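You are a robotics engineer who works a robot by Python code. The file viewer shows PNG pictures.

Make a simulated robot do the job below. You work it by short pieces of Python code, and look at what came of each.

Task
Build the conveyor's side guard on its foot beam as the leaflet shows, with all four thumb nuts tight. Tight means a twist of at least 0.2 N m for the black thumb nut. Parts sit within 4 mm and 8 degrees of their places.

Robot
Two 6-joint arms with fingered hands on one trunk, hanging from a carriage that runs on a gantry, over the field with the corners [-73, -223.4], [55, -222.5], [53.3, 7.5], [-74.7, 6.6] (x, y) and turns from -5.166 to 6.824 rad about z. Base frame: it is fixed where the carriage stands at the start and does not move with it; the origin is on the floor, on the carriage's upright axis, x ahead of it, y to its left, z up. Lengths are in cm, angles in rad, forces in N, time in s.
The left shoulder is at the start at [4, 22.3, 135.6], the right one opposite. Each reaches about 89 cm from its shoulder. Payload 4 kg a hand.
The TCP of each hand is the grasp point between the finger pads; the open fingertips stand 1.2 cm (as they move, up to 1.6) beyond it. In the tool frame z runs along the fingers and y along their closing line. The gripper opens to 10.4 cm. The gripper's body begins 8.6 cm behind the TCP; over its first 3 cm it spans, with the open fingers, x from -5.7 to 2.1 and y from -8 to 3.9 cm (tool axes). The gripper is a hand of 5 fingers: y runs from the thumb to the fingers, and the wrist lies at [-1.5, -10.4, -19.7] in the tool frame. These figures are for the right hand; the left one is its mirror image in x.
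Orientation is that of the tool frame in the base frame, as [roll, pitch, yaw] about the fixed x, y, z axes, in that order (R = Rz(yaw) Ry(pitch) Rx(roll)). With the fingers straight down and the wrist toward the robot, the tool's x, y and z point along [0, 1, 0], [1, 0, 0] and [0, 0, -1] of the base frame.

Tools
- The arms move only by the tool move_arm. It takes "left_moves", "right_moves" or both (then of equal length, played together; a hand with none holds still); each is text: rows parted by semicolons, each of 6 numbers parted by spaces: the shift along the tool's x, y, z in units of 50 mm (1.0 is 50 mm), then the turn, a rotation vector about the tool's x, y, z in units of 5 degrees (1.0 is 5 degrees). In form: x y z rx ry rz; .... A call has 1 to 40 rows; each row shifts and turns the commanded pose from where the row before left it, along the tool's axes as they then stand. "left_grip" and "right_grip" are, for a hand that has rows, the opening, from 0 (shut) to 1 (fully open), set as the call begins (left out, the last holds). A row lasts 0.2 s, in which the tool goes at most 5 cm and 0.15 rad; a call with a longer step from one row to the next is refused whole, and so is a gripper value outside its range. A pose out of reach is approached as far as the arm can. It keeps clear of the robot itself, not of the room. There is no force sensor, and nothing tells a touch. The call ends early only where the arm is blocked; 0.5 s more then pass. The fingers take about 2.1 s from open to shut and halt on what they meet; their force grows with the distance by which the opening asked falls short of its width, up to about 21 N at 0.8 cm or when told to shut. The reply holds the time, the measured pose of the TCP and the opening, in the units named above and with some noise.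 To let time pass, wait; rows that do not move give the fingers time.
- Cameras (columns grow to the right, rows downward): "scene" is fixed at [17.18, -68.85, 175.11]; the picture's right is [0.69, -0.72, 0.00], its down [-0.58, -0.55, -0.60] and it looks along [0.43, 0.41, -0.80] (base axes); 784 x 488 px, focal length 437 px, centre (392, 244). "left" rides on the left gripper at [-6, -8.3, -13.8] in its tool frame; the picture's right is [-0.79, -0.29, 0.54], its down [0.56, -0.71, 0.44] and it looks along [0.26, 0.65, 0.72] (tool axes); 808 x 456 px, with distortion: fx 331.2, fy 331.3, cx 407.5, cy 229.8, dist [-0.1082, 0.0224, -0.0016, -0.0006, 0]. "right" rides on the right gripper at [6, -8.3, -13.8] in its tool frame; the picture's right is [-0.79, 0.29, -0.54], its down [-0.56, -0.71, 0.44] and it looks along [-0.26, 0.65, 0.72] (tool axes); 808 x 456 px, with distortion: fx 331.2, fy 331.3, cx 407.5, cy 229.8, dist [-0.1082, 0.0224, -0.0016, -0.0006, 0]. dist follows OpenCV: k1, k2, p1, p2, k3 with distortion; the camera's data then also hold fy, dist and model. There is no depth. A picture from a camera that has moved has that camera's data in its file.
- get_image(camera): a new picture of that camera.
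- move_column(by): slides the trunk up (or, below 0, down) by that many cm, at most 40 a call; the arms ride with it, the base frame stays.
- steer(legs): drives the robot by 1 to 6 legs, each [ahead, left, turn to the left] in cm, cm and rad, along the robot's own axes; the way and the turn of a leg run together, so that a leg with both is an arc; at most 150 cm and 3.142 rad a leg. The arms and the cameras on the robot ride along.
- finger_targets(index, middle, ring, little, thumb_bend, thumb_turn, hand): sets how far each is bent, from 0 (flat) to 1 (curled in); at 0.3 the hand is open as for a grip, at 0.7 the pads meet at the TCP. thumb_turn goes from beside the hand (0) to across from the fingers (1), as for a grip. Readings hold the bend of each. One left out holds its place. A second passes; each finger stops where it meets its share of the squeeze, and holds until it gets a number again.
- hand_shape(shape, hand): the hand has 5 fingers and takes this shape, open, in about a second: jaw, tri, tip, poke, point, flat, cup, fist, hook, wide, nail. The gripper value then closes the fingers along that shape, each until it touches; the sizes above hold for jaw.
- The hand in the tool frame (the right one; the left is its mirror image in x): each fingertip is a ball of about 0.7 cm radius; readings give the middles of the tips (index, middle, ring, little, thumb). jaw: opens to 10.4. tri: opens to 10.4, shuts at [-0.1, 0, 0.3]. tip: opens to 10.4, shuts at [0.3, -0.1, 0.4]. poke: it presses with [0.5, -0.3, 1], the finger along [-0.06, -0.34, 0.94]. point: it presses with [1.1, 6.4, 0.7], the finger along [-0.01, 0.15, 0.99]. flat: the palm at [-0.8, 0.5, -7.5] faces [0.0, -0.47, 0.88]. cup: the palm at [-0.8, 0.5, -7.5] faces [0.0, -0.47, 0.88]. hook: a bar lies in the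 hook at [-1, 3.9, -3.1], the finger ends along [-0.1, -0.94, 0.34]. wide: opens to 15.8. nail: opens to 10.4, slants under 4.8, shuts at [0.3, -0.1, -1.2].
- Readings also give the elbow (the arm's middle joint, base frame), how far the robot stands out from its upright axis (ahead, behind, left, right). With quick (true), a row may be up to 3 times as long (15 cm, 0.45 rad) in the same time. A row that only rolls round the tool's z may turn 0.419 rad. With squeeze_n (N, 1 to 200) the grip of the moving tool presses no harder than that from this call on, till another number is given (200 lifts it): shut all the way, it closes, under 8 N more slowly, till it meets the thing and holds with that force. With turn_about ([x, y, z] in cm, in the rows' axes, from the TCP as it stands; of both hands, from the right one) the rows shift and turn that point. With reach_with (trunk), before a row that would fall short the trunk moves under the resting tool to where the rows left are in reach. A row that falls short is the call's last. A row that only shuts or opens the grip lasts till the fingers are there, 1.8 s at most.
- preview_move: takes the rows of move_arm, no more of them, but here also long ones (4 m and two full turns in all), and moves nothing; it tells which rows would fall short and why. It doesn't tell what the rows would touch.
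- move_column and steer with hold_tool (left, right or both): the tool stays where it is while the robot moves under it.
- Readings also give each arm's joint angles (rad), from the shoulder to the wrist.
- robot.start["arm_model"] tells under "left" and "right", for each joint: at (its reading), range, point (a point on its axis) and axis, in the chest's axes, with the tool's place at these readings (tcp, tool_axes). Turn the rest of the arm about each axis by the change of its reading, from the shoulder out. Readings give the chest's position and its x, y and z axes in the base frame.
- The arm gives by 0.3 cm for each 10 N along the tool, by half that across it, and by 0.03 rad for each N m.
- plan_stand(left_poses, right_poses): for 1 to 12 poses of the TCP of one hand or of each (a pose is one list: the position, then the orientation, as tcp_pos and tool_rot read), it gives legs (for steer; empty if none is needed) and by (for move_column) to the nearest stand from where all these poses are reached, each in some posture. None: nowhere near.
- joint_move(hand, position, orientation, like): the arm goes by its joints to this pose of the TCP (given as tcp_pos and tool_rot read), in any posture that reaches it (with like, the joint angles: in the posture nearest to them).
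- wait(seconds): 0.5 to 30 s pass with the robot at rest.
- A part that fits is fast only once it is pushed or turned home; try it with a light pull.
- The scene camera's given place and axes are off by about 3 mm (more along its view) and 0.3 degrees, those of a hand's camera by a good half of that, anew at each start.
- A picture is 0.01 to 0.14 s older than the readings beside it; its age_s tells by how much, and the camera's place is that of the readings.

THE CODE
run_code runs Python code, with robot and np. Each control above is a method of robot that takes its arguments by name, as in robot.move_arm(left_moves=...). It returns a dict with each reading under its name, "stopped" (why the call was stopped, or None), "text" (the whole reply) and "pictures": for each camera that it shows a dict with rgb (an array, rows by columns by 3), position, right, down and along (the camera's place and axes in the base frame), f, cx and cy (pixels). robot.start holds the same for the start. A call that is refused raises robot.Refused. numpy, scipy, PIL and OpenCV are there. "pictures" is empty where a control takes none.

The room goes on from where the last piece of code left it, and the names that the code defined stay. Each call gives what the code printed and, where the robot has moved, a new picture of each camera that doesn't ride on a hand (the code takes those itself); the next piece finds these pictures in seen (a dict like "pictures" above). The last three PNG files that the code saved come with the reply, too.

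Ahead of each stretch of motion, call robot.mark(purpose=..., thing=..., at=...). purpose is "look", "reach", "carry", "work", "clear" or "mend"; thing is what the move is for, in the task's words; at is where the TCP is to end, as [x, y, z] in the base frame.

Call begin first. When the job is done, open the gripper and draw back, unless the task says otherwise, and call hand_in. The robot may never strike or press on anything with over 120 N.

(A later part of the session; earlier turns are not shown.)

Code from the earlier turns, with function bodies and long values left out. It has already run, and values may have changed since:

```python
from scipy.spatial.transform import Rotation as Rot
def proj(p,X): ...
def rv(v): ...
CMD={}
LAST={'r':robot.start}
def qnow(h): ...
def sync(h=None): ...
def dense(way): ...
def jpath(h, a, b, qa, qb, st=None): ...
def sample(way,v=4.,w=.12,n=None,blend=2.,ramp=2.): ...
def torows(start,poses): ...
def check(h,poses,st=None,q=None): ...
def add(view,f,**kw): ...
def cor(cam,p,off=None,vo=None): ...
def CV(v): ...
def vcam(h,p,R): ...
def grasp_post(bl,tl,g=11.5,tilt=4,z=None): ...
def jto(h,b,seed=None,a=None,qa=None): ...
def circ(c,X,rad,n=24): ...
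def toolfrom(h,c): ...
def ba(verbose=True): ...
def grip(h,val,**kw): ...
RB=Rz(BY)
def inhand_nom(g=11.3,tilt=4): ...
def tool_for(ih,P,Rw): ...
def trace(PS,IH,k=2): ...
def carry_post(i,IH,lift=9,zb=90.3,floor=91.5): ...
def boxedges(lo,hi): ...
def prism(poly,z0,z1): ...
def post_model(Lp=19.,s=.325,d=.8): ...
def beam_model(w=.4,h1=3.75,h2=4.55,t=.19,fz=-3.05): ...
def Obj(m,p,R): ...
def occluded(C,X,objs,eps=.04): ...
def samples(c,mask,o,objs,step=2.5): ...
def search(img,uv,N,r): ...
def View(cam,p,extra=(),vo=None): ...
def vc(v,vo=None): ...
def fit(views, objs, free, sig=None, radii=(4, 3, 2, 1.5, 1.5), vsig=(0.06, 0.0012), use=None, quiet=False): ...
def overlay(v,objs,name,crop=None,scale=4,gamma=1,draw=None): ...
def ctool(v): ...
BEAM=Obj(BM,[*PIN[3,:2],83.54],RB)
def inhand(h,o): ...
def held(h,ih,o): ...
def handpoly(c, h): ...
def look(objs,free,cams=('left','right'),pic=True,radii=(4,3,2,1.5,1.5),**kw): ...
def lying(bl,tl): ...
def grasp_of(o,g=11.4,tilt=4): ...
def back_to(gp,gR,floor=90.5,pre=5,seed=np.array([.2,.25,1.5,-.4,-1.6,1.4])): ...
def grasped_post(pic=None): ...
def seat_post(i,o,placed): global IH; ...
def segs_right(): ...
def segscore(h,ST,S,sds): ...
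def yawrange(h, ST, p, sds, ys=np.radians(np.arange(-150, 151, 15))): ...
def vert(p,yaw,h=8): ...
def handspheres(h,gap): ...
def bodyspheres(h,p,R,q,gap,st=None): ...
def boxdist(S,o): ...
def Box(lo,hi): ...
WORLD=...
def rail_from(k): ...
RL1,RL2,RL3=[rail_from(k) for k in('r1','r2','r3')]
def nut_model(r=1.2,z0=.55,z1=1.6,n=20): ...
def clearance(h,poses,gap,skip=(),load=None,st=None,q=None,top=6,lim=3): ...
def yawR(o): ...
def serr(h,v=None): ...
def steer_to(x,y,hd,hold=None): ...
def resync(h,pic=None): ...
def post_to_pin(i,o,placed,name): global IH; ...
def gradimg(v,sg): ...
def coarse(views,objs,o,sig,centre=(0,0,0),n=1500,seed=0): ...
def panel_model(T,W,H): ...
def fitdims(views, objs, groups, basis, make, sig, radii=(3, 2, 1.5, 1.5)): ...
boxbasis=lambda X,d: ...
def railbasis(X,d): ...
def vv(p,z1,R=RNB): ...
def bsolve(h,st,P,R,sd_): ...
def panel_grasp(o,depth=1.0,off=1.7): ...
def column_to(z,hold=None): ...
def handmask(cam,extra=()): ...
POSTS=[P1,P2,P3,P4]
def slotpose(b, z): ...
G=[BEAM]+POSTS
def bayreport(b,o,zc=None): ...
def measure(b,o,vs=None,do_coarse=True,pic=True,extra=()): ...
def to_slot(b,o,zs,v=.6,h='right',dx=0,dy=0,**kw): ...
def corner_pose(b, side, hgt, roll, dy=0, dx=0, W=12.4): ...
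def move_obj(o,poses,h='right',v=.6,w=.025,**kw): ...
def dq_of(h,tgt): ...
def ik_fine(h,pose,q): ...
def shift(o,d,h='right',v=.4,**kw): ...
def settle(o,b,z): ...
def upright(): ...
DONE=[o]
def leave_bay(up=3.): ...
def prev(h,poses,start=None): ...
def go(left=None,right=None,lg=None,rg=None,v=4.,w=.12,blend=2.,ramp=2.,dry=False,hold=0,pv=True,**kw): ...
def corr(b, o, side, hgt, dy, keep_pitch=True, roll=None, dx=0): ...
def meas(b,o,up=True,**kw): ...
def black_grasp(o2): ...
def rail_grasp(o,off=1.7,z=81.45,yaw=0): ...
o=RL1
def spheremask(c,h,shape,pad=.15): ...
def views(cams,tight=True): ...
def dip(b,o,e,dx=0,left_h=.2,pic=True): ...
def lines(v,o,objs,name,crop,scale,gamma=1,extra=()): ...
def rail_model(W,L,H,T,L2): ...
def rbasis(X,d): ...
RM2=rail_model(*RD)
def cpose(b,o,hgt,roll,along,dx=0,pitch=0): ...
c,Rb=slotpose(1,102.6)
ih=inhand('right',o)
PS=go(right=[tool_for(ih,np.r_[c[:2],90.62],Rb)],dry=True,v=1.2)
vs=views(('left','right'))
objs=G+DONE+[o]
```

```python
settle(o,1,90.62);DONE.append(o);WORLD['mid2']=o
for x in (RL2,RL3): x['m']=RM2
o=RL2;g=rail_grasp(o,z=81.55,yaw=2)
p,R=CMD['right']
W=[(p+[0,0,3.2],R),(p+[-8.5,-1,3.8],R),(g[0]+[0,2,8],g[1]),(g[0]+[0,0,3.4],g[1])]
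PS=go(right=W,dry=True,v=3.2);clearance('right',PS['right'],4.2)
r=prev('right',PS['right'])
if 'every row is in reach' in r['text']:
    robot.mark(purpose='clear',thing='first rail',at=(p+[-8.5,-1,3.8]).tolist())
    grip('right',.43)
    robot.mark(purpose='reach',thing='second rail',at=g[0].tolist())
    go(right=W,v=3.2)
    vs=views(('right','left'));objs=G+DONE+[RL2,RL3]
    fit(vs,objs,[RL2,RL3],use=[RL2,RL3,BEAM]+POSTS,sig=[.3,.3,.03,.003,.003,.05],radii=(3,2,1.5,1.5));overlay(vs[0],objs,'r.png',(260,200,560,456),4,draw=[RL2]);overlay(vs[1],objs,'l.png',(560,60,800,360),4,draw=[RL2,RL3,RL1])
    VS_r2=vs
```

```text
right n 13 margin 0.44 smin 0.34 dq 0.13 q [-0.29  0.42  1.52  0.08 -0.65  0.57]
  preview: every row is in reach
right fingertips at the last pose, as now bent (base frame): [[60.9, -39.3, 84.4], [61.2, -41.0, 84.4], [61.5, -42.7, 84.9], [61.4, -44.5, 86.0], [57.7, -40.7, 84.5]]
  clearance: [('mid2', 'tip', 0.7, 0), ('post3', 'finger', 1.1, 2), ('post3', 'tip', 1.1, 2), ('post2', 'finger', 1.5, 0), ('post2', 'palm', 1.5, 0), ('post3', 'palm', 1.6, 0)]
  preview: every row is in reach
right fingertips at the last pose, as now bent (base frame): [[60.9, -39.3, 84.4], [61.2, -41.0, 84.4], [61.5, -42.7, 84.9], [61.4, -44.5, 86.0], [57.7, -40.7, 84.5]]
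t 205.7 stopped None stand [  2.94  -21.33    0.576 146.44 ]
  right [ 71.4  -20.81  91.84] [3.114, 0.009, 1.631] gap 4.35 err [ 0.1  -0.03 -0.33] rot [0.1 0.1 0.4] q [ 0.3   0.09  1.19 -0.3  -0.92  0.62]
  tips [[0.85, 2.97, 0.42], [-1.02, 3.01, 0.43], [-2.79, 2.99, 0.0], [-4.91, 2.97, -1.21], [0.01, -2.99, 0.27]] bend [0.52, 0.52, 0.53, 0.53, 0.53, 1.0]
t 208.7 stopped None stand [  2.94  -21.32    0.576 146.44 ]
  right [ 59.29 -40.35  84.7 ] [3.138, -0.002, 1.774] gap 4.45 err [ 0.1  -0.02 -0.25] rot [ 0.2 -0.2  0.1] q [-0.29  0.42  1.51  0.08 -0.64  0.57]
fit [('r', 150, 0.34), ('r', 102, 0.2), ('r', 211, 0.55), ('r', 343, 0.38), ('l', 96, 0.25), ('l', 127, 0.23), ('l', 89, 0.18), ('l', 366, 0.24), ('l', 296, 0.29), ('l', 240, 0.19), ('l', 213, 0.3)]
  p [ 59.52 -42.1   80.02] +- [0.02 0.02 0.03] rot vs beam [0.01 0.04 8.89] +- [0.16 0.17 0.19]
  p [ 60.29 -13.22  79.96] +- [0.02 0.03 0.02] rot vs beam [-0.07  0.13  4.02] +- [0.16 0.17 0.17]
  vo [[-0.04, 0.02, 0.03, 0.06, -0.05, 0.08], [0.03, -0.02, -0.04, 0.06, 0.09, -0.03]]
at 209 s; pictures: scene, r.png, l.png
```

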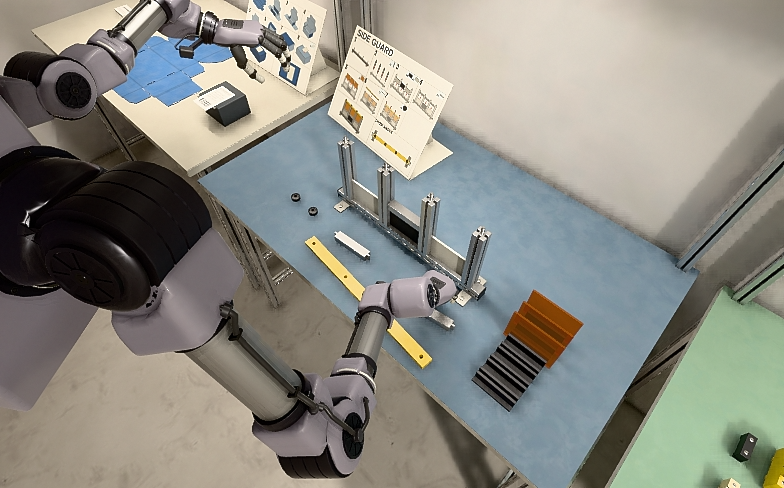

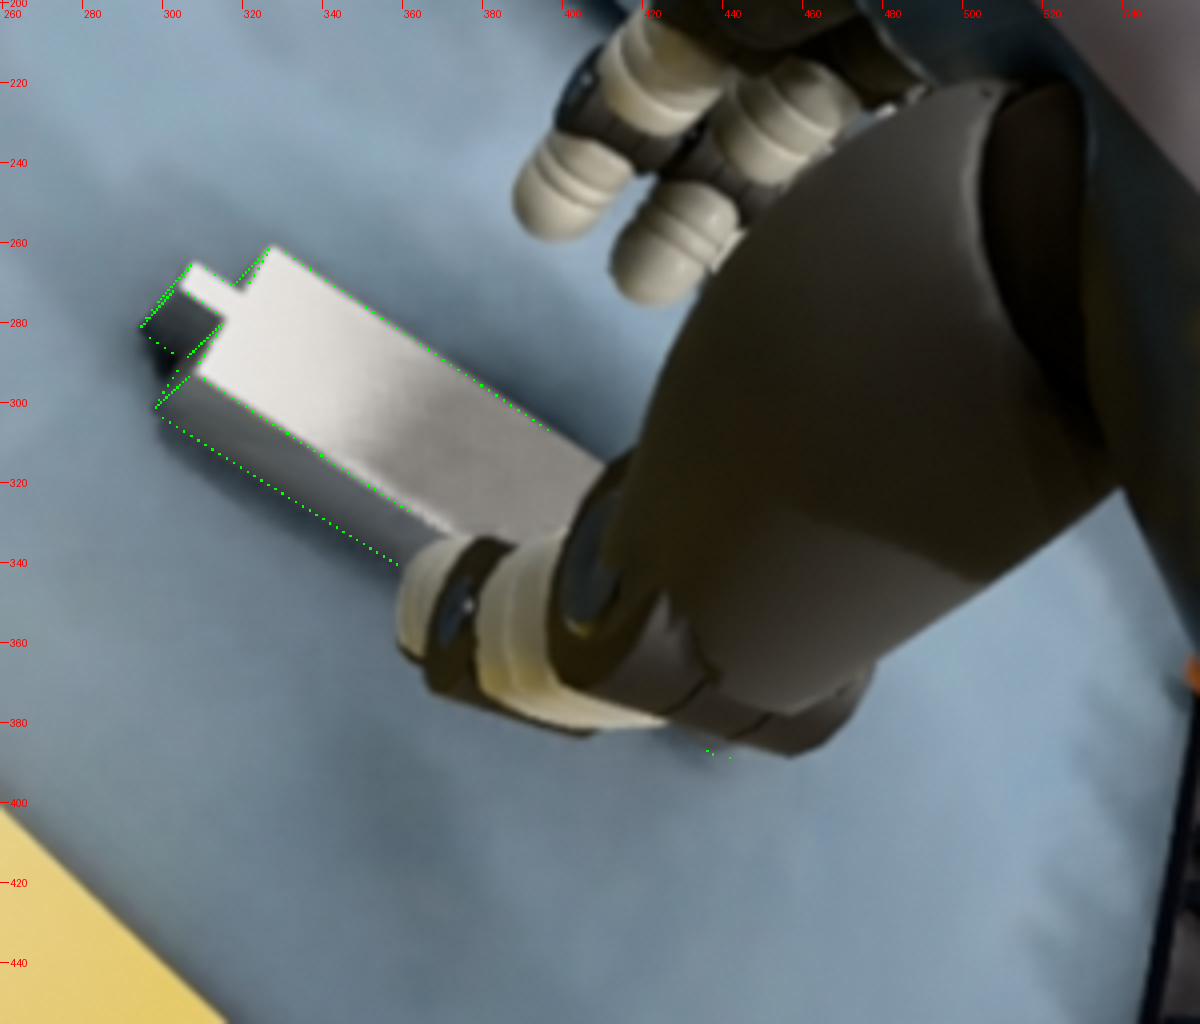

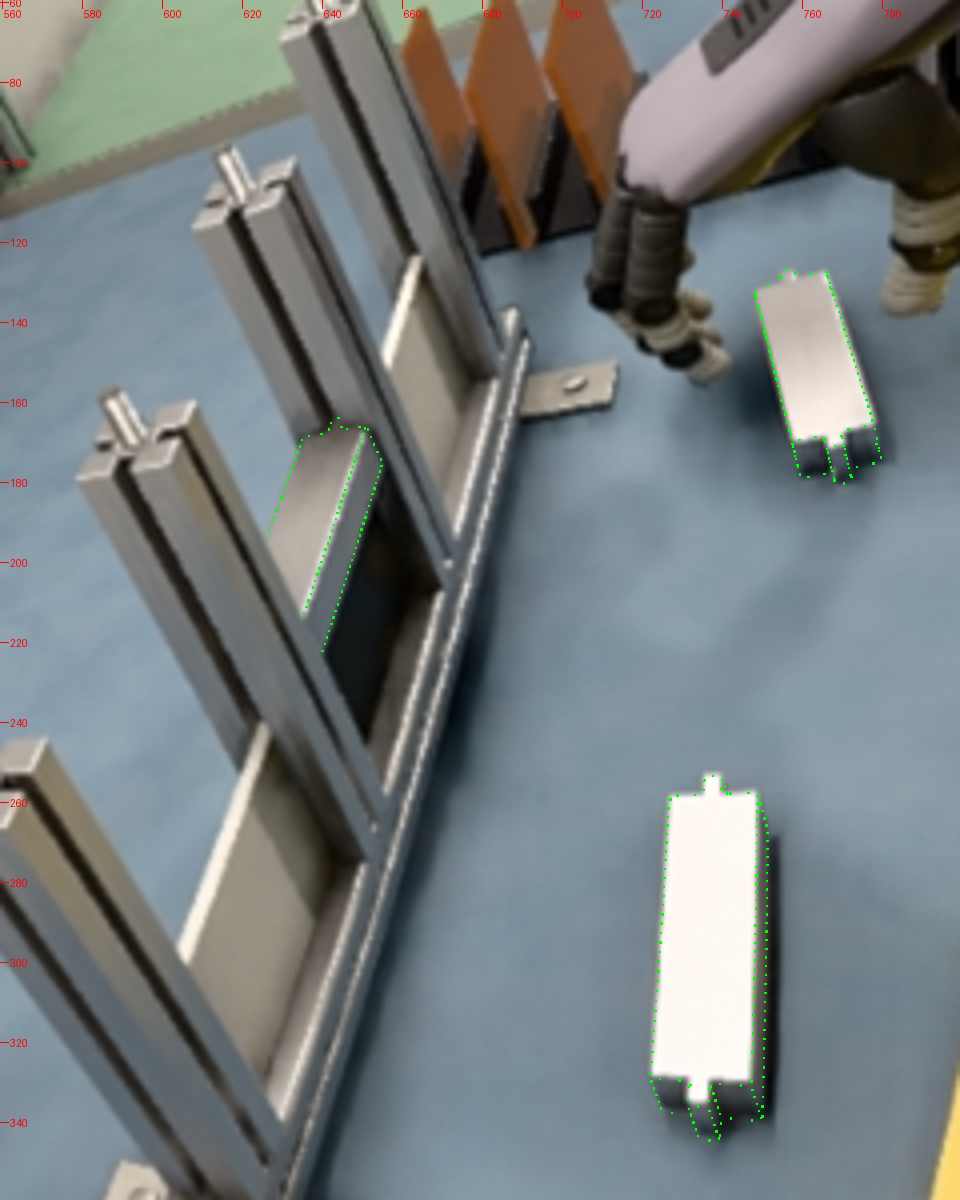

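```python
g=rail_grasp(o,z=81.6,yaw=2);g=(g[0]+[-.1,.02,0],CMD['right'][1]);WORLD.pop('rail2',None)
go(right=[g],v=1.3)
grip('right',0)
vs=views(('right','left'))
fit(vs,objs,[o],use=[o,BEAM]+POSTS,sig=[.3,.3,.1,.03,.05,.08],radii=(3,2,1.5,1.5))
ih=inhand('right',o);print(ih)
upright();p,R=CMD['right'];tgt=tool_for(ih,*cpose(2,o,2.9,1.8,.1))
Wc=[(p+[0,0,4],R),(np.array([62.5,-36.5,98]),tgt[1]),(np.array([65.3,-34.7,tgt[0][2]+.5]),tgt[1]),tgt]
PS=go(right=Wc,dry=True,v=3.5);clearance('right',PS['right'],2.,load=(ih,o['m']))
r=prev('right',PS['right'])
if 'every row is in reach' in r['text'] and LAST['r']['right_finger_gap']>1.4:
    robot.mark(purpose='carry',thing='second rail',at=[71.6,-34.7,92.1])
    go(right=Wc,v=3.5);held('right',ih,o)
    vs,e=meas(2,o)
```

```text
t 210.0 stopped None stand [  2.93  -21.32    0.576 146.44 ]
  right [ 59.12 -40.38  81.35] [3.138, -0.002, 1.774] gap 4.45 err [-0.02  0.02 -0.25] rot [ 0.2 -0.2  0.1] q [-0.24  0.38  1.36  0.06 -0.54  0.53]
t 211.7 stopped None stand [  2.94  -21.32    0.576 146.44 ]
  right [ 59.13 -40.38  81.36] [3.138, 0.0, 1.774] gap 1.62 err [-0.01  0.02 -0.24] rot [ 0.  -0.2  0.1] q [-0.24  0.38  1.36  0.06 -0.54  0.53]
  tips [[0.71, 1.68, 0.4], [-0.96, 1.58, 0.4], [-2.67, 1.47, 0.04], [-4.51, 1.08, -1.16], [0.1, -1.65, 0.33]] bend [0.63, 0.63, 0.64, 0.68, 0.62, 1.0]
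fit [('r', 192, 0.23), ('r', 123, 0.28), ('r', 273, 0.4), ('l', 71, 0.6), ('l', 89, 0.14), ('l', 371, 0.24), ('l', 297, 0.27), ('l', 237, 0.17), ('l', 216, 0.28)]
  p [ 59.38 -42.07  80.  ] +- [0.02 0.02 0.04] rot vs beam [0.95 1.53 8.16] +- [0.29 0.45 0.17]
  vo [[-0.04, -0.05, 0.02, 0.04, -0.03, 0.06], [0.02, -0.02, -0.04, 0.07, 0.08, -0.03]]
(array([-1.679, -0.098,  1.597]), array([[-0.051,  0.998, -0.02 ],
       [ 0.998,  0.052,  0.024],
       [ 0.025, -0.018, -1.   ]]))
right n 12 margin 0.48 smin 0.28 dq 0.11 q [ 0.09  0.58  1.81  0.21 -1.31  0.65]
  preview: every row is in reach
right fingertips at the last pose, as now bent (base frame): [[73.3, -33.7, 106.8], [73.4, -35.4, 106.8], [73.4, -37.1, 107.2], [73.0, -38.9, 108.3], [70.0, -34.6, 106.8]]
  clearance: [('table', 'load', 0.7, 0), ('post4', 'load', 1.1, 11), ('table', 'tip', 1.3, 0), ('post3', 'load', 1.3, 11)]
  preview: every row is in reach
right fingertips at the last pose, as now bent (base frame): [[73.3, -33.7, 106.8], [73.4, -35.4, 106.8], [73.4, -37.1, 107.2], [73.0, -38.9, 108.3], [70.0, -34.6, 106.8]]
t 214.7 stopped None stand [  2.94  -21.32    0.576 146.44 ]
  right [ 71.43 -34.58 107.16] [3.117, -0.009, 1.63] gap 1.59 err [-0.11 -0.05 -0.16] rot [-0.2  0.1  0. ] q [ 0.09  0.58  1.81  0.21 -1.31  0.65]
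  coarse [-0.09 -0.01 -0.03] [ 0.7  0.7 -0.4]
fit [('l', 46, 0.37), ('l', 90, 0.23), ('l', 258, 0.15), ('l', 218, 0.27), ('r', 191, 0.24), ('r', 65, 0.22), ('r', 335, 0.33), ('r', 427, 0.32)]
  p [ 71.46 -36.19 105.67] +- [0.03 0.03 0.04] rot vs beam [ 2.35  0.38 -0.29] +- [0.31 0.48 0.2 ]
  p [ 71.56 -29.36  83.58] +- [0.03 0.02 0.03] rot vs beam [0.09 0.06 0.09] +- [0.08 0.1  0.34]
  p [ 71.63 -43.41  83.6 ] +- [0.03 0.03 0.03] rot vs beam [0.26 0.05 0.03] +- [0.15 0.1  0.36]
  vo [[0.0, 0.02, 0.02, 0.05, 0.04, -0.01], [0.04, 0.01, -0.04, 0.03, -0.03, 0.03]]
  corners vs slots (across, along, height): left [-0.135  0.309  3.35 ] right [-0.164  0.21   2.81 ]
at 215 s; pictures: scene, l.png, r.png
```

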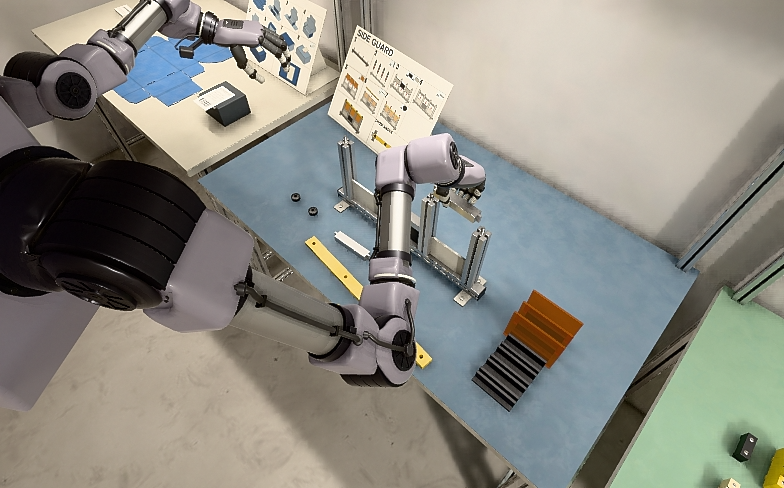

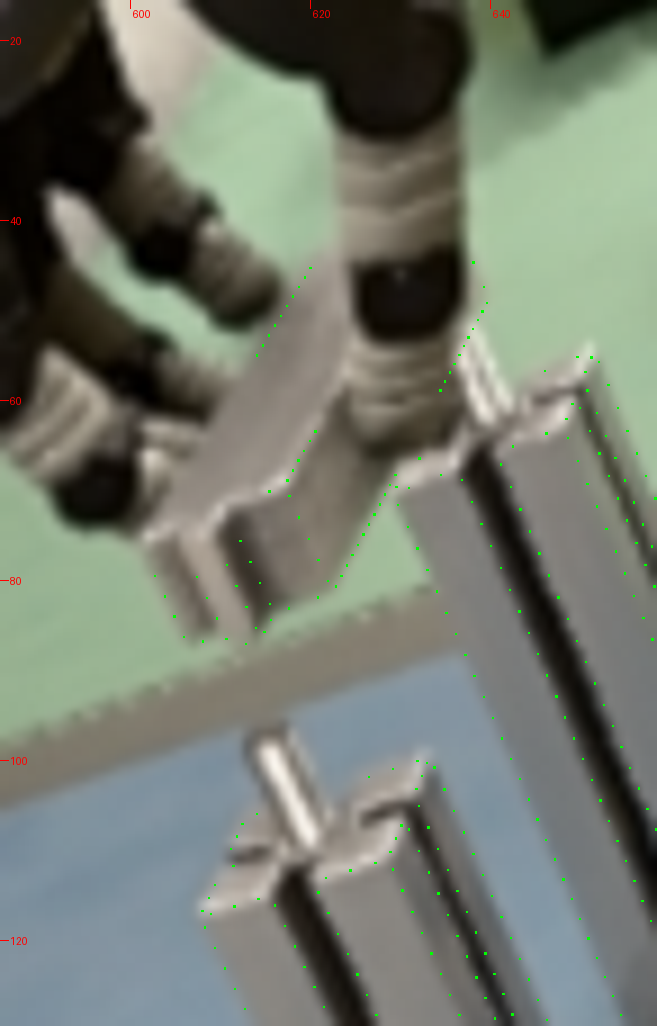

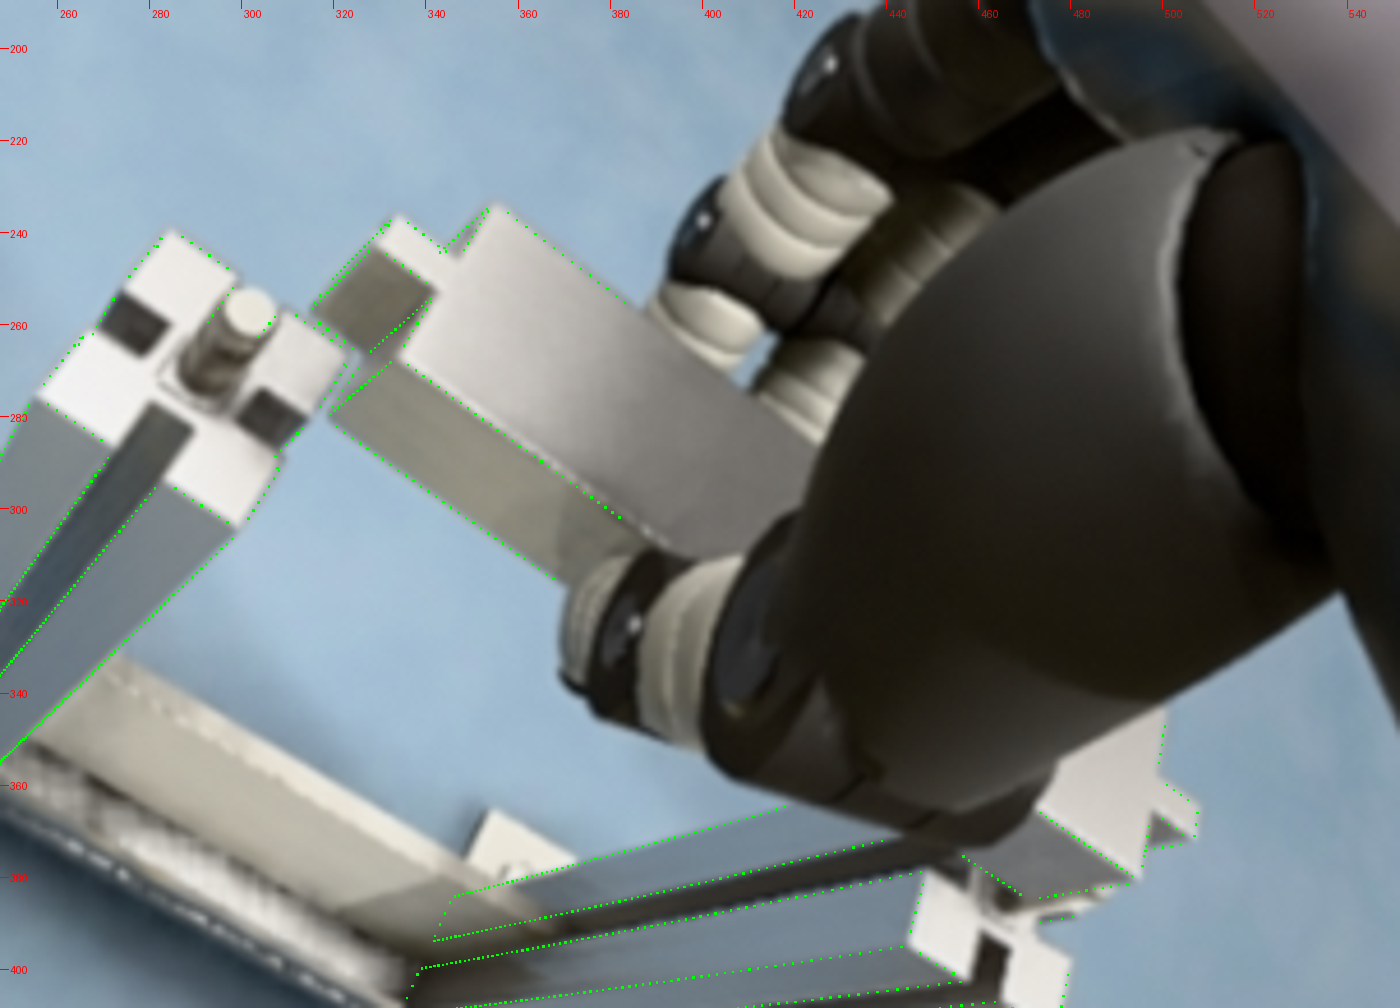

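```python
move_obj(o,[cpose(2,o,1.5,3.5,.1),cpose(2,o,.25,3.5,.1)],v=.7)
vs,e=meas(2,o)
```

```text
t 216.2 stopped None stand [  2.93  -21.32    0.576 146.44 ]
  right [ 71.85 -34.46 104.71] [3.105, -0.031, 1.635] gap 1.62 err [ 0.18  0.15 -0.21] rot [-0.  -0.2  0.1] q [ 0.07  0.56  1.76  0.2  -1.22  0.65]
  coarse [-0.01 -0.01  0.05] [-0.1 -1.6 -0.5]
fit [('l', 42, 0.29), ('l', 87, 0.17), ('l', 258, 0.16), ('l', 205, 0.28), ('r', 196, 0.22), ('r', 59, 0.28), ('r', 339, 0.36), ('r', 435, 0.35)]
  p [ 71.69 -36.12 103.29] +- [0.03 0.03 0.04] rot vs beam [ 3.56 -0.61 -0.11] +- [0.32 0.46 0.21]
  p [ 71.55 -29.39  83.58] +- [0.02 0.02 0.03] rot vs beam [ 0.14  0.03 -0.2 ] +- [0.07 0.09 0.35]
  p [ 71.62 -43.41  83.6 ] +- [0.03 0.03 0.03] rot vs beam [ 0.32 -0.02  0.09] +- [0.15 0.1  0.32]
  vo [[0.0, 0.02, 0.0, 0.05, 0.04, -0.03], [-0.04, -0.08, -0.05, -0.03, 0.05, -0.0]]
  corners vs slots (across, along, height): left [0.092 0.414 1.108] right [0.118 0.292 0.294]
at 216 s; pictures: scene, l.png, r.png
```

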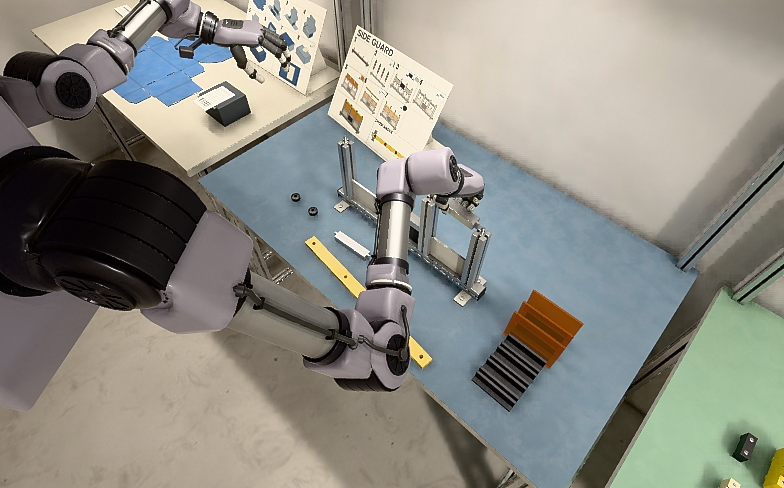

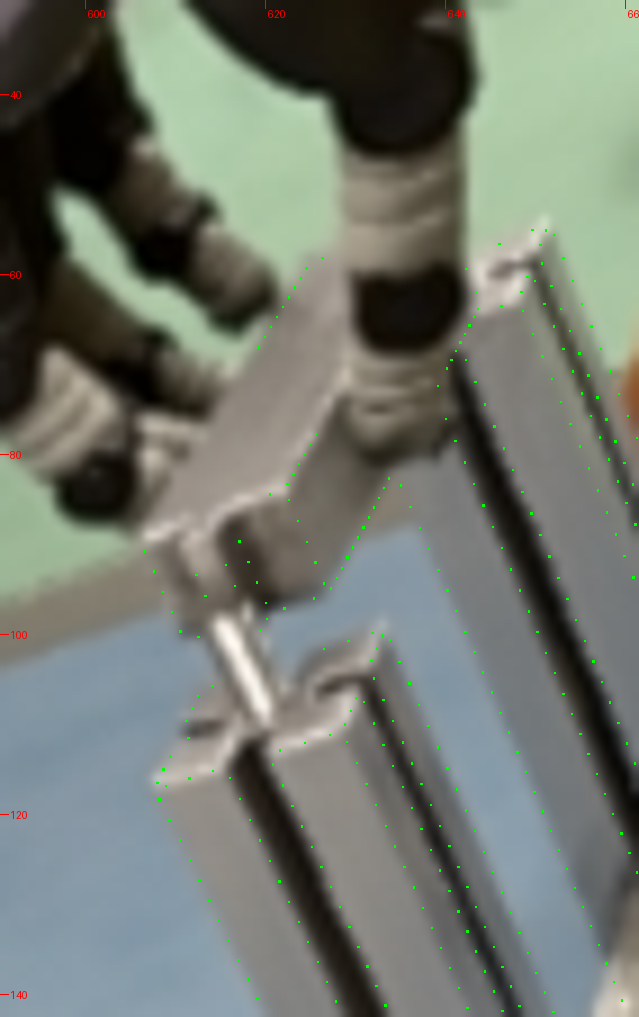

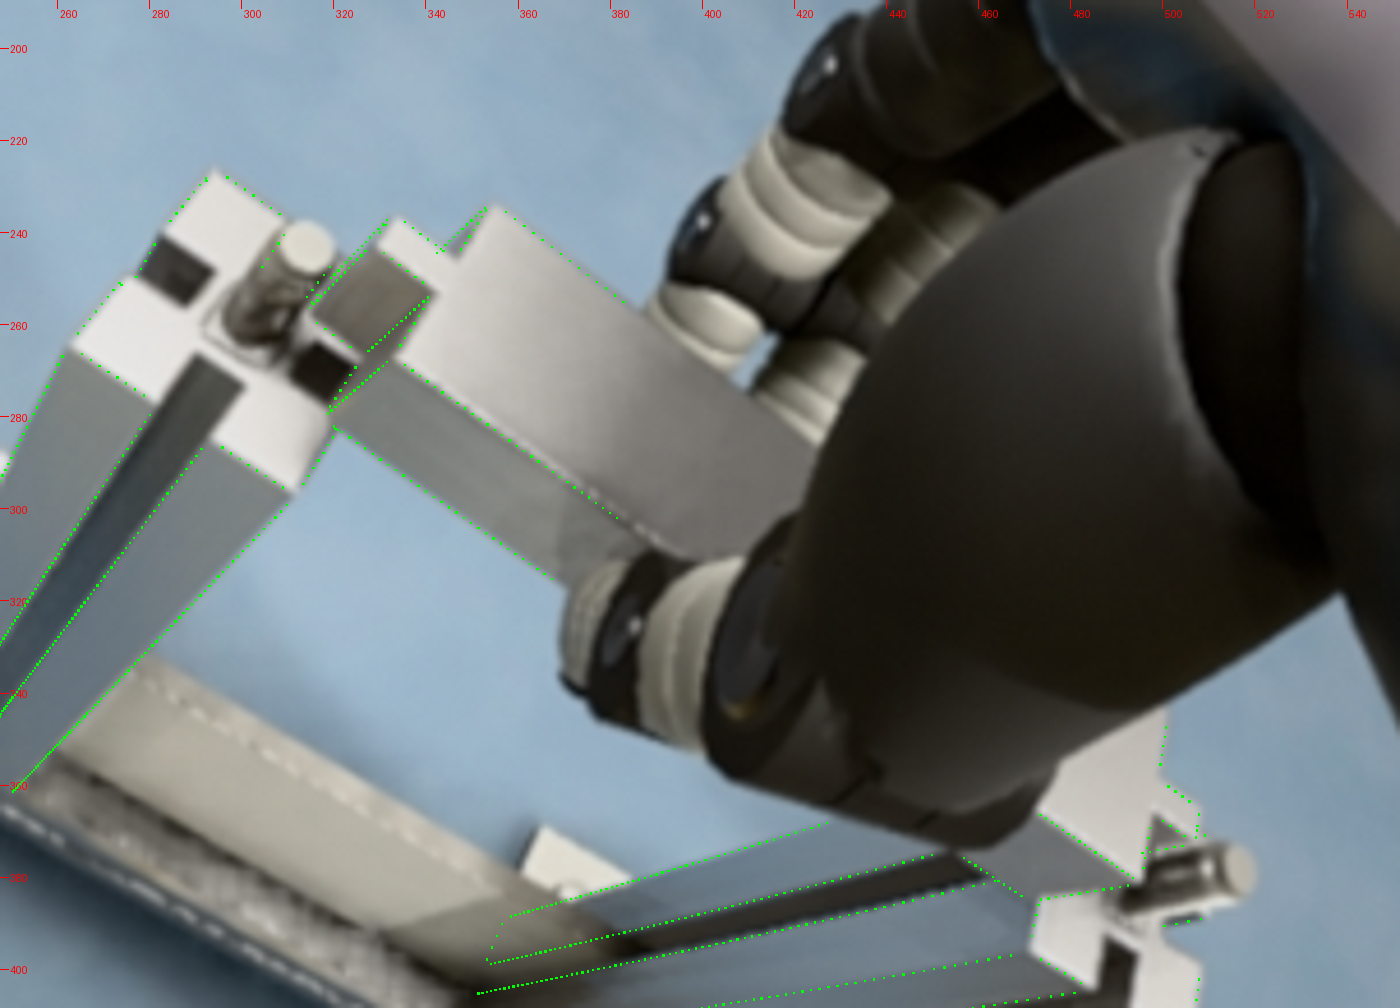

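```python
shift(o,np.array([-.11,-.08,-.17]))
vs,e=meas(2,o,do_coarse=False,pic=False)
def dip2(b,o,e,dx=0,left_h=.2,left_al=-.07,pic=True):
    p,R=CMD['right'];ih=inhand('right',o);dz=e[0,2]-left_h
    go(right=[(p+[dx,0,-min(e[1,2]+.25,dz*.8)],R),(p+[dx,left_al-e[0,1],-dz],R)],v=.3,blend=.1);held('right',ih,o)
    return meas(b,o,do_coarse=True,pic=pic)
```

```text
dq mrad [-5.9  0.8  0.7 -0.6  4.9  2.5]
t 216.8 stopped None stand [  2.93  -21.33    0.576 146.44 ]
  right [ 71.73 -34.65 104.7 ] [3.105, -0.031, 1.635] gap 1.61 err [ 0.17  0.04 -0.05] rot [-0.  -0.2  0.1] q [ 0.06  0.56  1.75  0.2  -1.21  0.65]
fit [('l', 43, 0.35), ('l', 90, 0.24), ('l', 257, 0.16), ('l', 208, 0.27), ('r', 178, 0.45), ('r', 57, 0.23), ('r', 348, 0.41), ('r', 433, 0.34)]
  p [ 71.66 -36.29 103.16] +- [0.04 0.03 0.05] rot vs beam [ 3.13 -0.7  -1.52] +- [0.36 0.57 0.25]
  p [ 71.55 -29.37  83.58] +- [0.02 0.02 0.03] rot vs beam [ 0.08  0.11 -0.12] +- [0.07 0.09 0.34]
  p [ 71.63 -43.41  83.6 ] +- [0.03 0.03 0.03] rot vs beam [0.3  0.07 0.05] +- [0.15 0.1  0.31]
  vo [[-0.02, 0.03, 0.02, 0.06, 0.04, 0.01], [-0.04, 0.05, -0.07, 0.03, 0.02, 0.02]]
  corners vs slots (across, along, height): left [0.186 0.211 0.921] right [-0.105  0.126  0.207]
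at 217 s; pictures: scene
```

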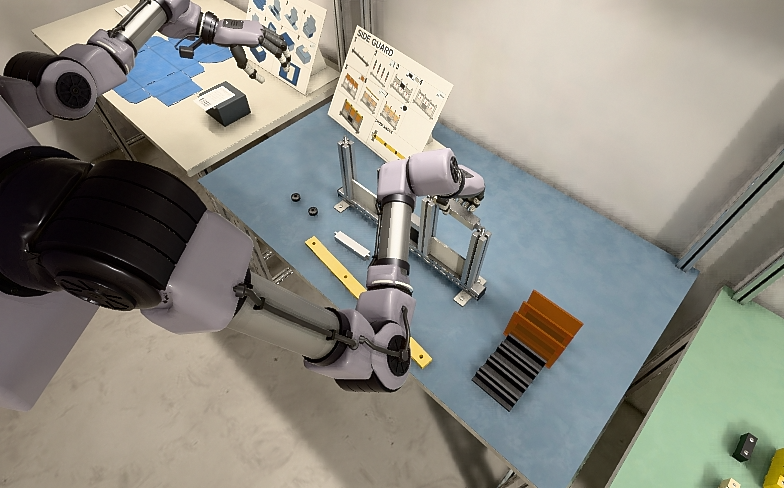

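```python
o['R']=RB@Rot.from_rotvec([3.5,-.5,-.1],degrees=True).as_matrix();o['p']=np.array([71.58,-36.28,103.2])
vs,e=meas(2,o)
```

```text
coarse [ 0.21 -0.05  0.04] [ 0.6 -0.3  0.2]
fit [('l', 45, 0.35), ('l', 90, 0.23), ('l', 258, 0.16), ('l', 207, 0.27), ('r', 193, 0.23), ('r', 57, 0.23), ('r', 351, 0.38), ('r', 430, 0.33)]
  p [ 71.75 -36.28 103.15] +- [0.03 0.03 0.04] rot vs beam [ 3.42 -0.47 -0.2 ] +- [0.32 0.47 0.21]
  p [ 71.56 -29.37  83.58] +- [0.02 0.02 0.03] rot vs beam [ 0.08  0.12 -0.19] +- [0.07 0.09 0.34]
  p [ 71.64 -43.41  83.6 ] +- [0.03 0.03 0.03] rot vs beam [0.29 0.08 0.08] +- [0.15 0.1  0.32]
  vo [[-0.02, 0.02, 0.02, 0.06, 0.04, 0.0], [-0.04, 0.05, -0.06, 0.03, 0.02, 0.03]]
  corners vs slots (across, along, height): left [0.13  0.22  0.946] right [0.124 0.128 0.171]
at 217 s; pictures: l.png, r.png
```

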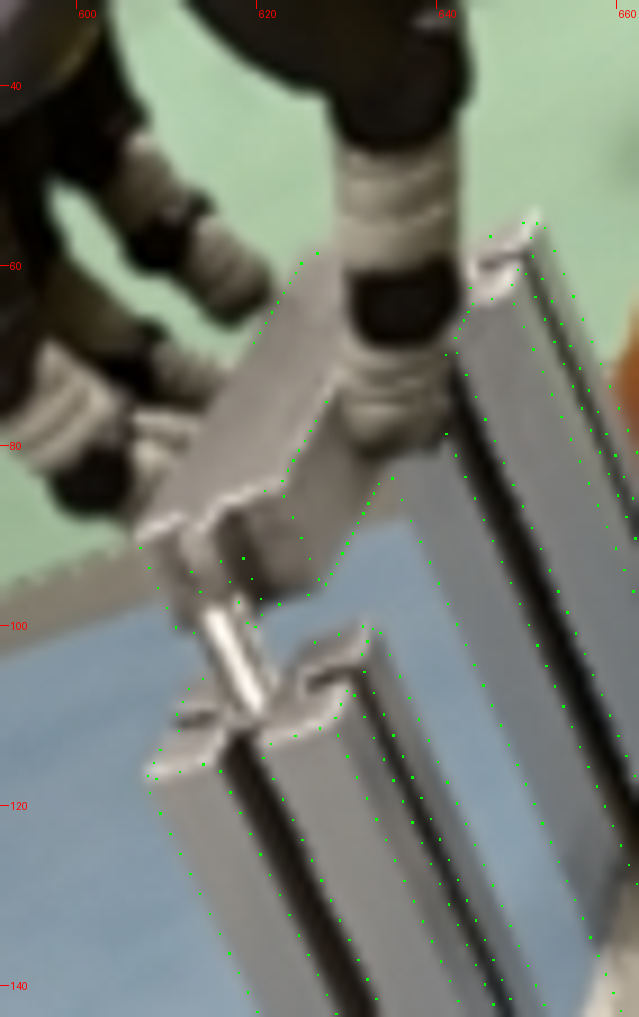

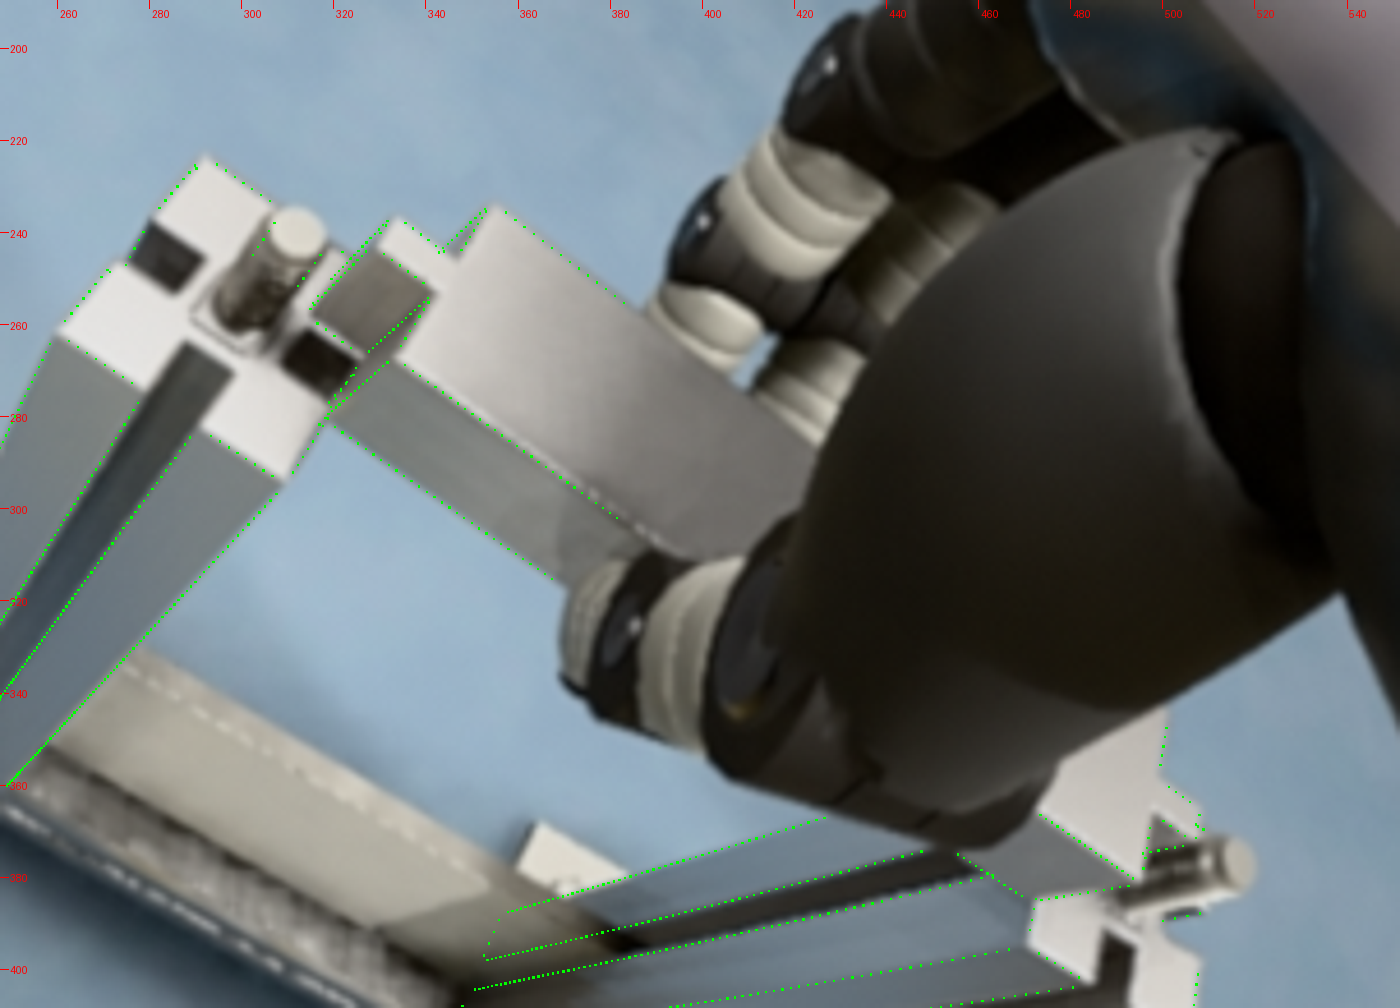

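```python
shift(o,np.array([-.13,0,-.04]))
vs,e=meas(2,o,pic=False)
if -.07<e[1,0]<.04 and e[1,2]>0 and e[1,1]>-.03:
    vs,e=dip2(2,o,e)
```

```text
dq mrad [-4.2 -0.1  4.  -1.3  0.   2.4]
t 217.5 stopped None stand [  2.94  -21.32    0.576 146.44 ]
  right [ 71.59 -34.49 104.47] [3.105, -0.031, 1.635] gap 1.61 err [ 0.16  0.2  -0.24] rot [-0.  -0.2  0.1] q [ 0.06  0.56  1.76  0.2  -1.21  0.65]
  coarse [-0.15 -0.03 -0.09] [-0.2 -0.5 -0. ]
fit [('l', 49, 0.31), ('l', 85, 0.15), ('l', 251, 0.15), ('l', 205, 0.28), ('r', 193, 0.21), ('r', 60, 0.32), ('r', 346, 0.37), ('r', 437, 0.34)]
  p [ 71.53 -36.25 103.04] +- [0.03 0.03 0.04] rot vs beam [ 3.17 -0.5  -0.28] +- [0.32 0.46 0.21]
  p [ 71.54 -29.37  83.58] +- [0.02 0.02 0.03] rot vs beam [ 0.05  0.01 -0.19] +- [0.07 0.1  0.34]
  p [ 71.62 -43.4   83.6 ] +- [0.03 0.03 0.03] rot vs beam [ 0.32 -0.01  0.21] +- [0.16 0.1  0.32]
  vo [[0.0, 0.02, 0.01, 0.04, 0.04, -0.03], [0.0, -0.06, 0.02, -0.02, -0.01, 0.01]]
  corners vs slots (across, along, height): left [-0.034  0.242  0.812] right [-0.061  0.162  0.092]
t 218.8 stopped None stand [  2.95  -21.32    0.576 146.44 ]
  right [ 71.66 -34.97 103.99] [3.104, -0.028, 1.635] gap 1.61 err [ 0.23  0.03 -0.1 ] rot [-0.2 -0.2  0.1] q [ 0.05  0.56  1.75  0.2  -1.2   0.65]
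  coarse [-0.11  0.02  0.27] [-1.3 -1.1  0.2]
fit [('l', 47, 0.39), ('l', 87, 0.2), ('l', 252, 0.17), ('l', 199, 0.27), ('r', 201, 0.15), ('r', 62, 0.36), ('r', 351, 0.34), ('r', 439, 0.34)]
  p [ 71.51 -36.61 102.65] +- [0.03 0.03 0.04] rot vs beam [ 0.33  0.33 -0.88] +- [0.31 0.46 0.21]
  p [ 71.54 -29.36  83.59] +- [0.02 0.02 0.03] rot vs beam [-0.    0.05 -0.37] +- [0.07 0.09 0.34]
  p [ 71.62 -43.41  83.6 ] +- [0.03 0.03 0.03] rot vs beam [0.32 0.07 0.3 ] +- [0.16 0.1  0.31]
  vo [[-0.01, 0.03, 0.01, 0.06, 0.04, -0.01], [-0.01, -0.03, 0.04, -0.03, -0.02, -0.01]]
  corners vs slots (across, along, height): left [-0.    -0.138  0.099] right [-0.173 -0.199  0.011]
at 219 s; pictures: scene, l.png, r.png
```

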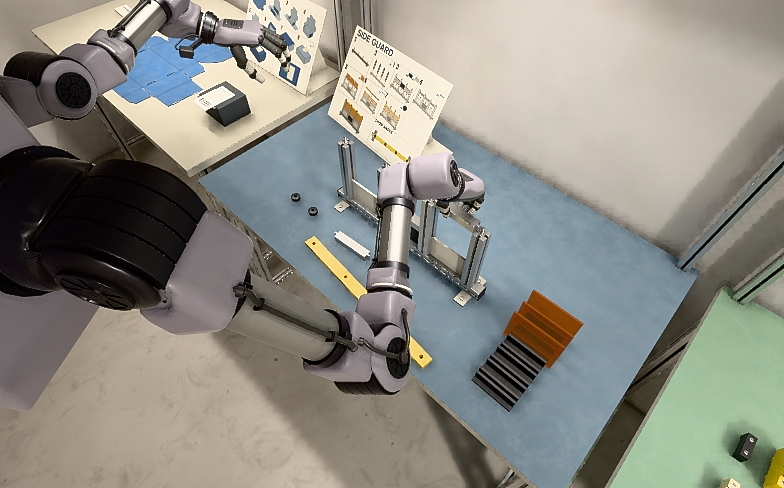

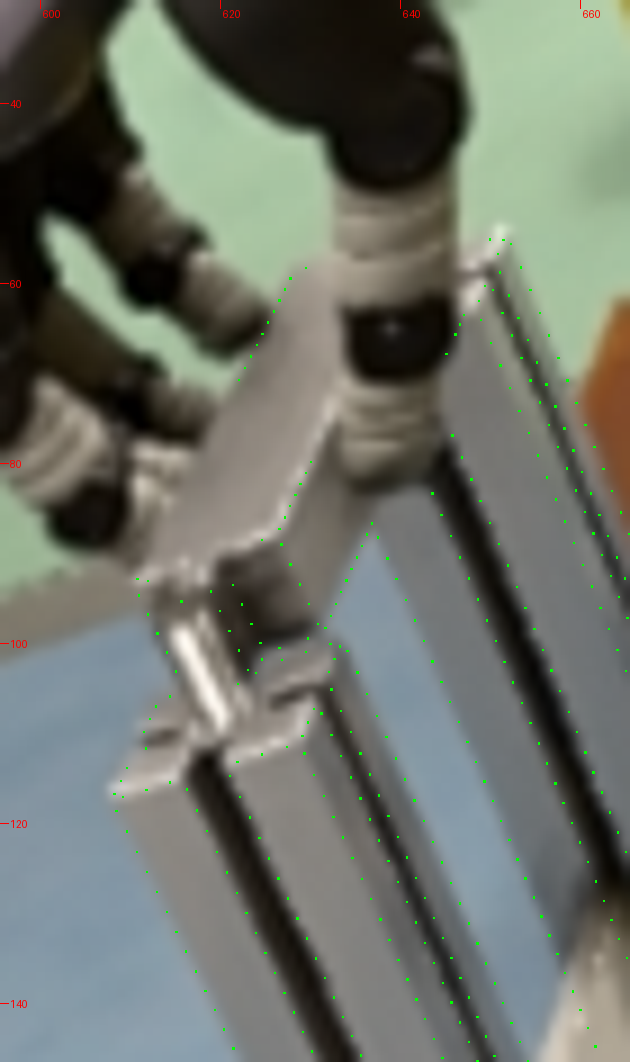

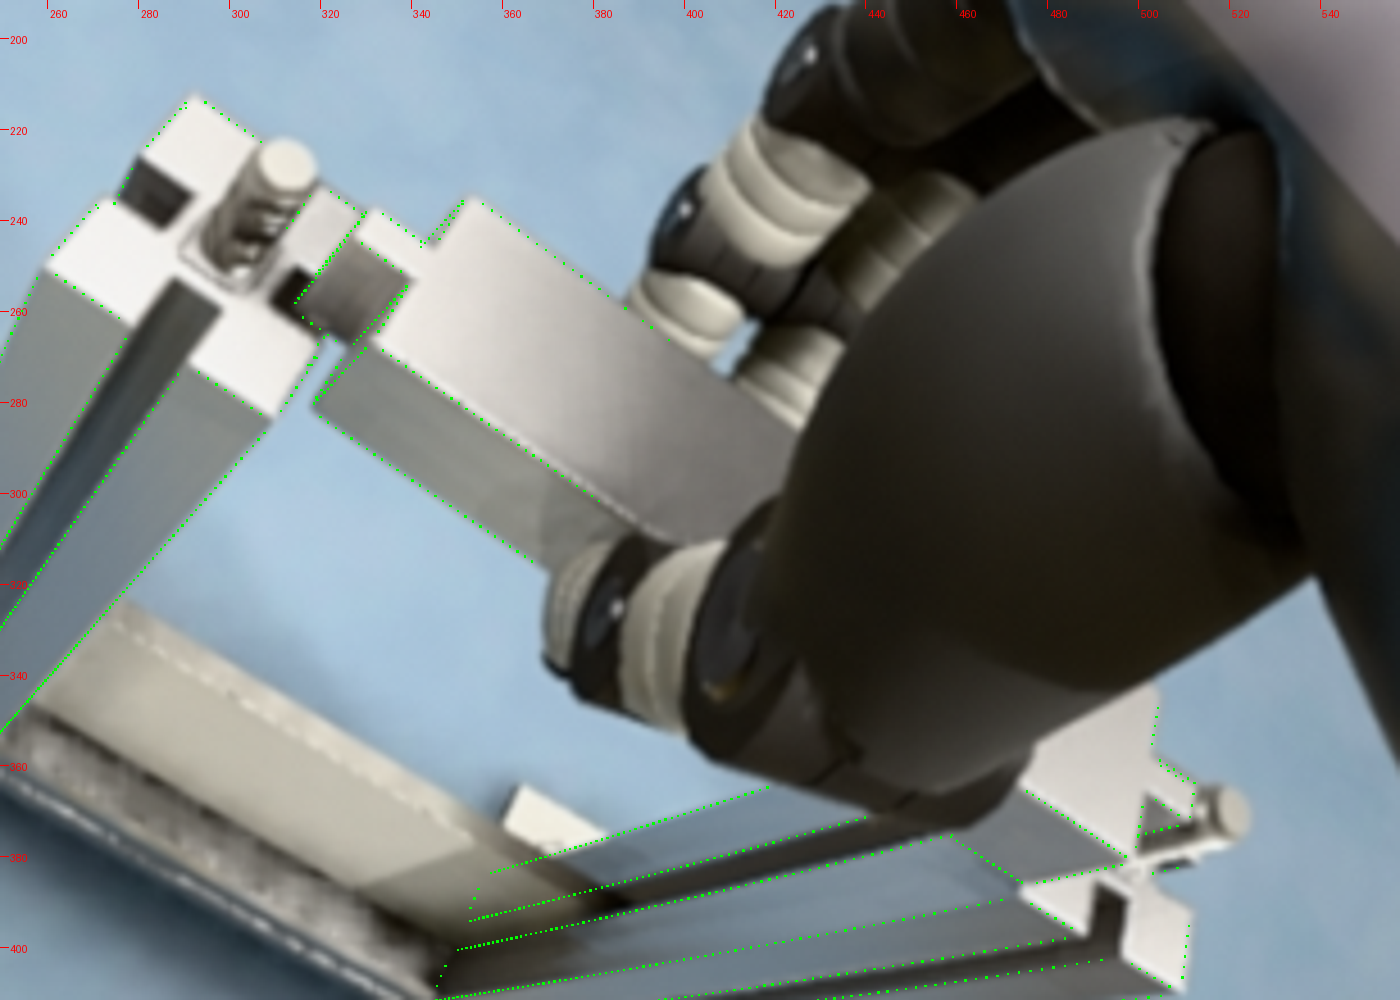

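```python
robot.mark(purpose='mend',thing='second rail',at=(CMD['right'][0]+[.11,.3,.12]).tolist())
shift(o,np.array([.11,.3,.12]),v=.2)
o['R']=rv([np.radians(1.5),0,0])@o['R']
coarse(views(('left','right')),G+[o],o,[.1,.1,.15,.03,.02,.02],(0,1.7,1),n=1500)
vs,e=meas(2,o)
```

```text
dq mrad [10.7 -9.3 -3.  -5.8 -7.3 -6.3]
t 220.0 stopped None stand [  2.94  -21.32    0.576 146.44 ]
  right [ 71.6  -34.56 104.2 ] [3.104, -0.03, 1.635] gap 1.54 err [ 0.06  0.14 -0.01] rot [-0.1 -0.2  0.1] q [ 0.06  0.55  1.74  0.19 -1.2   0.65]
  coarse [-0.09  0.03 -0.21] [-0.7 -0.3  0.1]
  coarse [-0.01 -0.01  0.05] [0.3 0.2 0.4]
fit [('l', 51, 0.32), ('l', 85, 0.2), ('l', 255, 0.16), ('l', 201, 0.27), ('r', 190, 0.16), ('r', 58, 0.17), ('r', 347, 0.37), ('r', 434, 0.34)]
  p [ 71.59 -36.28 102.66] +- [0.03 0.03 0.04] rot vs beam [ 0.98 -0.25 -0.57] +- [0.29 0.46 0.19]
  p [ 71.54 -29.36  83.58] +- [0.02 0.02 0.03] rot vs beam [ 0.07  0.05 -0.08] +- [0.07 0.1  0.34]
  p [ 71.62 -43.41  83.6 ] +- [0.03 0.03 0.03] rot vs beam [0.25 0.01 0.19] +- [0.15 0.1  0.31]
  vo [[0.0, 0.03, 0.02, 0.05, 0.04, -0.03], [0.04, -0.04, -0.0, -0.03, -0.03, 0.04]]
  corners vs slots (across, along, height): left [0.041 0.214 0.188] right [-0.038  0.104 -0.048]
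at 220 s; pictures: scene, l.png, r.png
```

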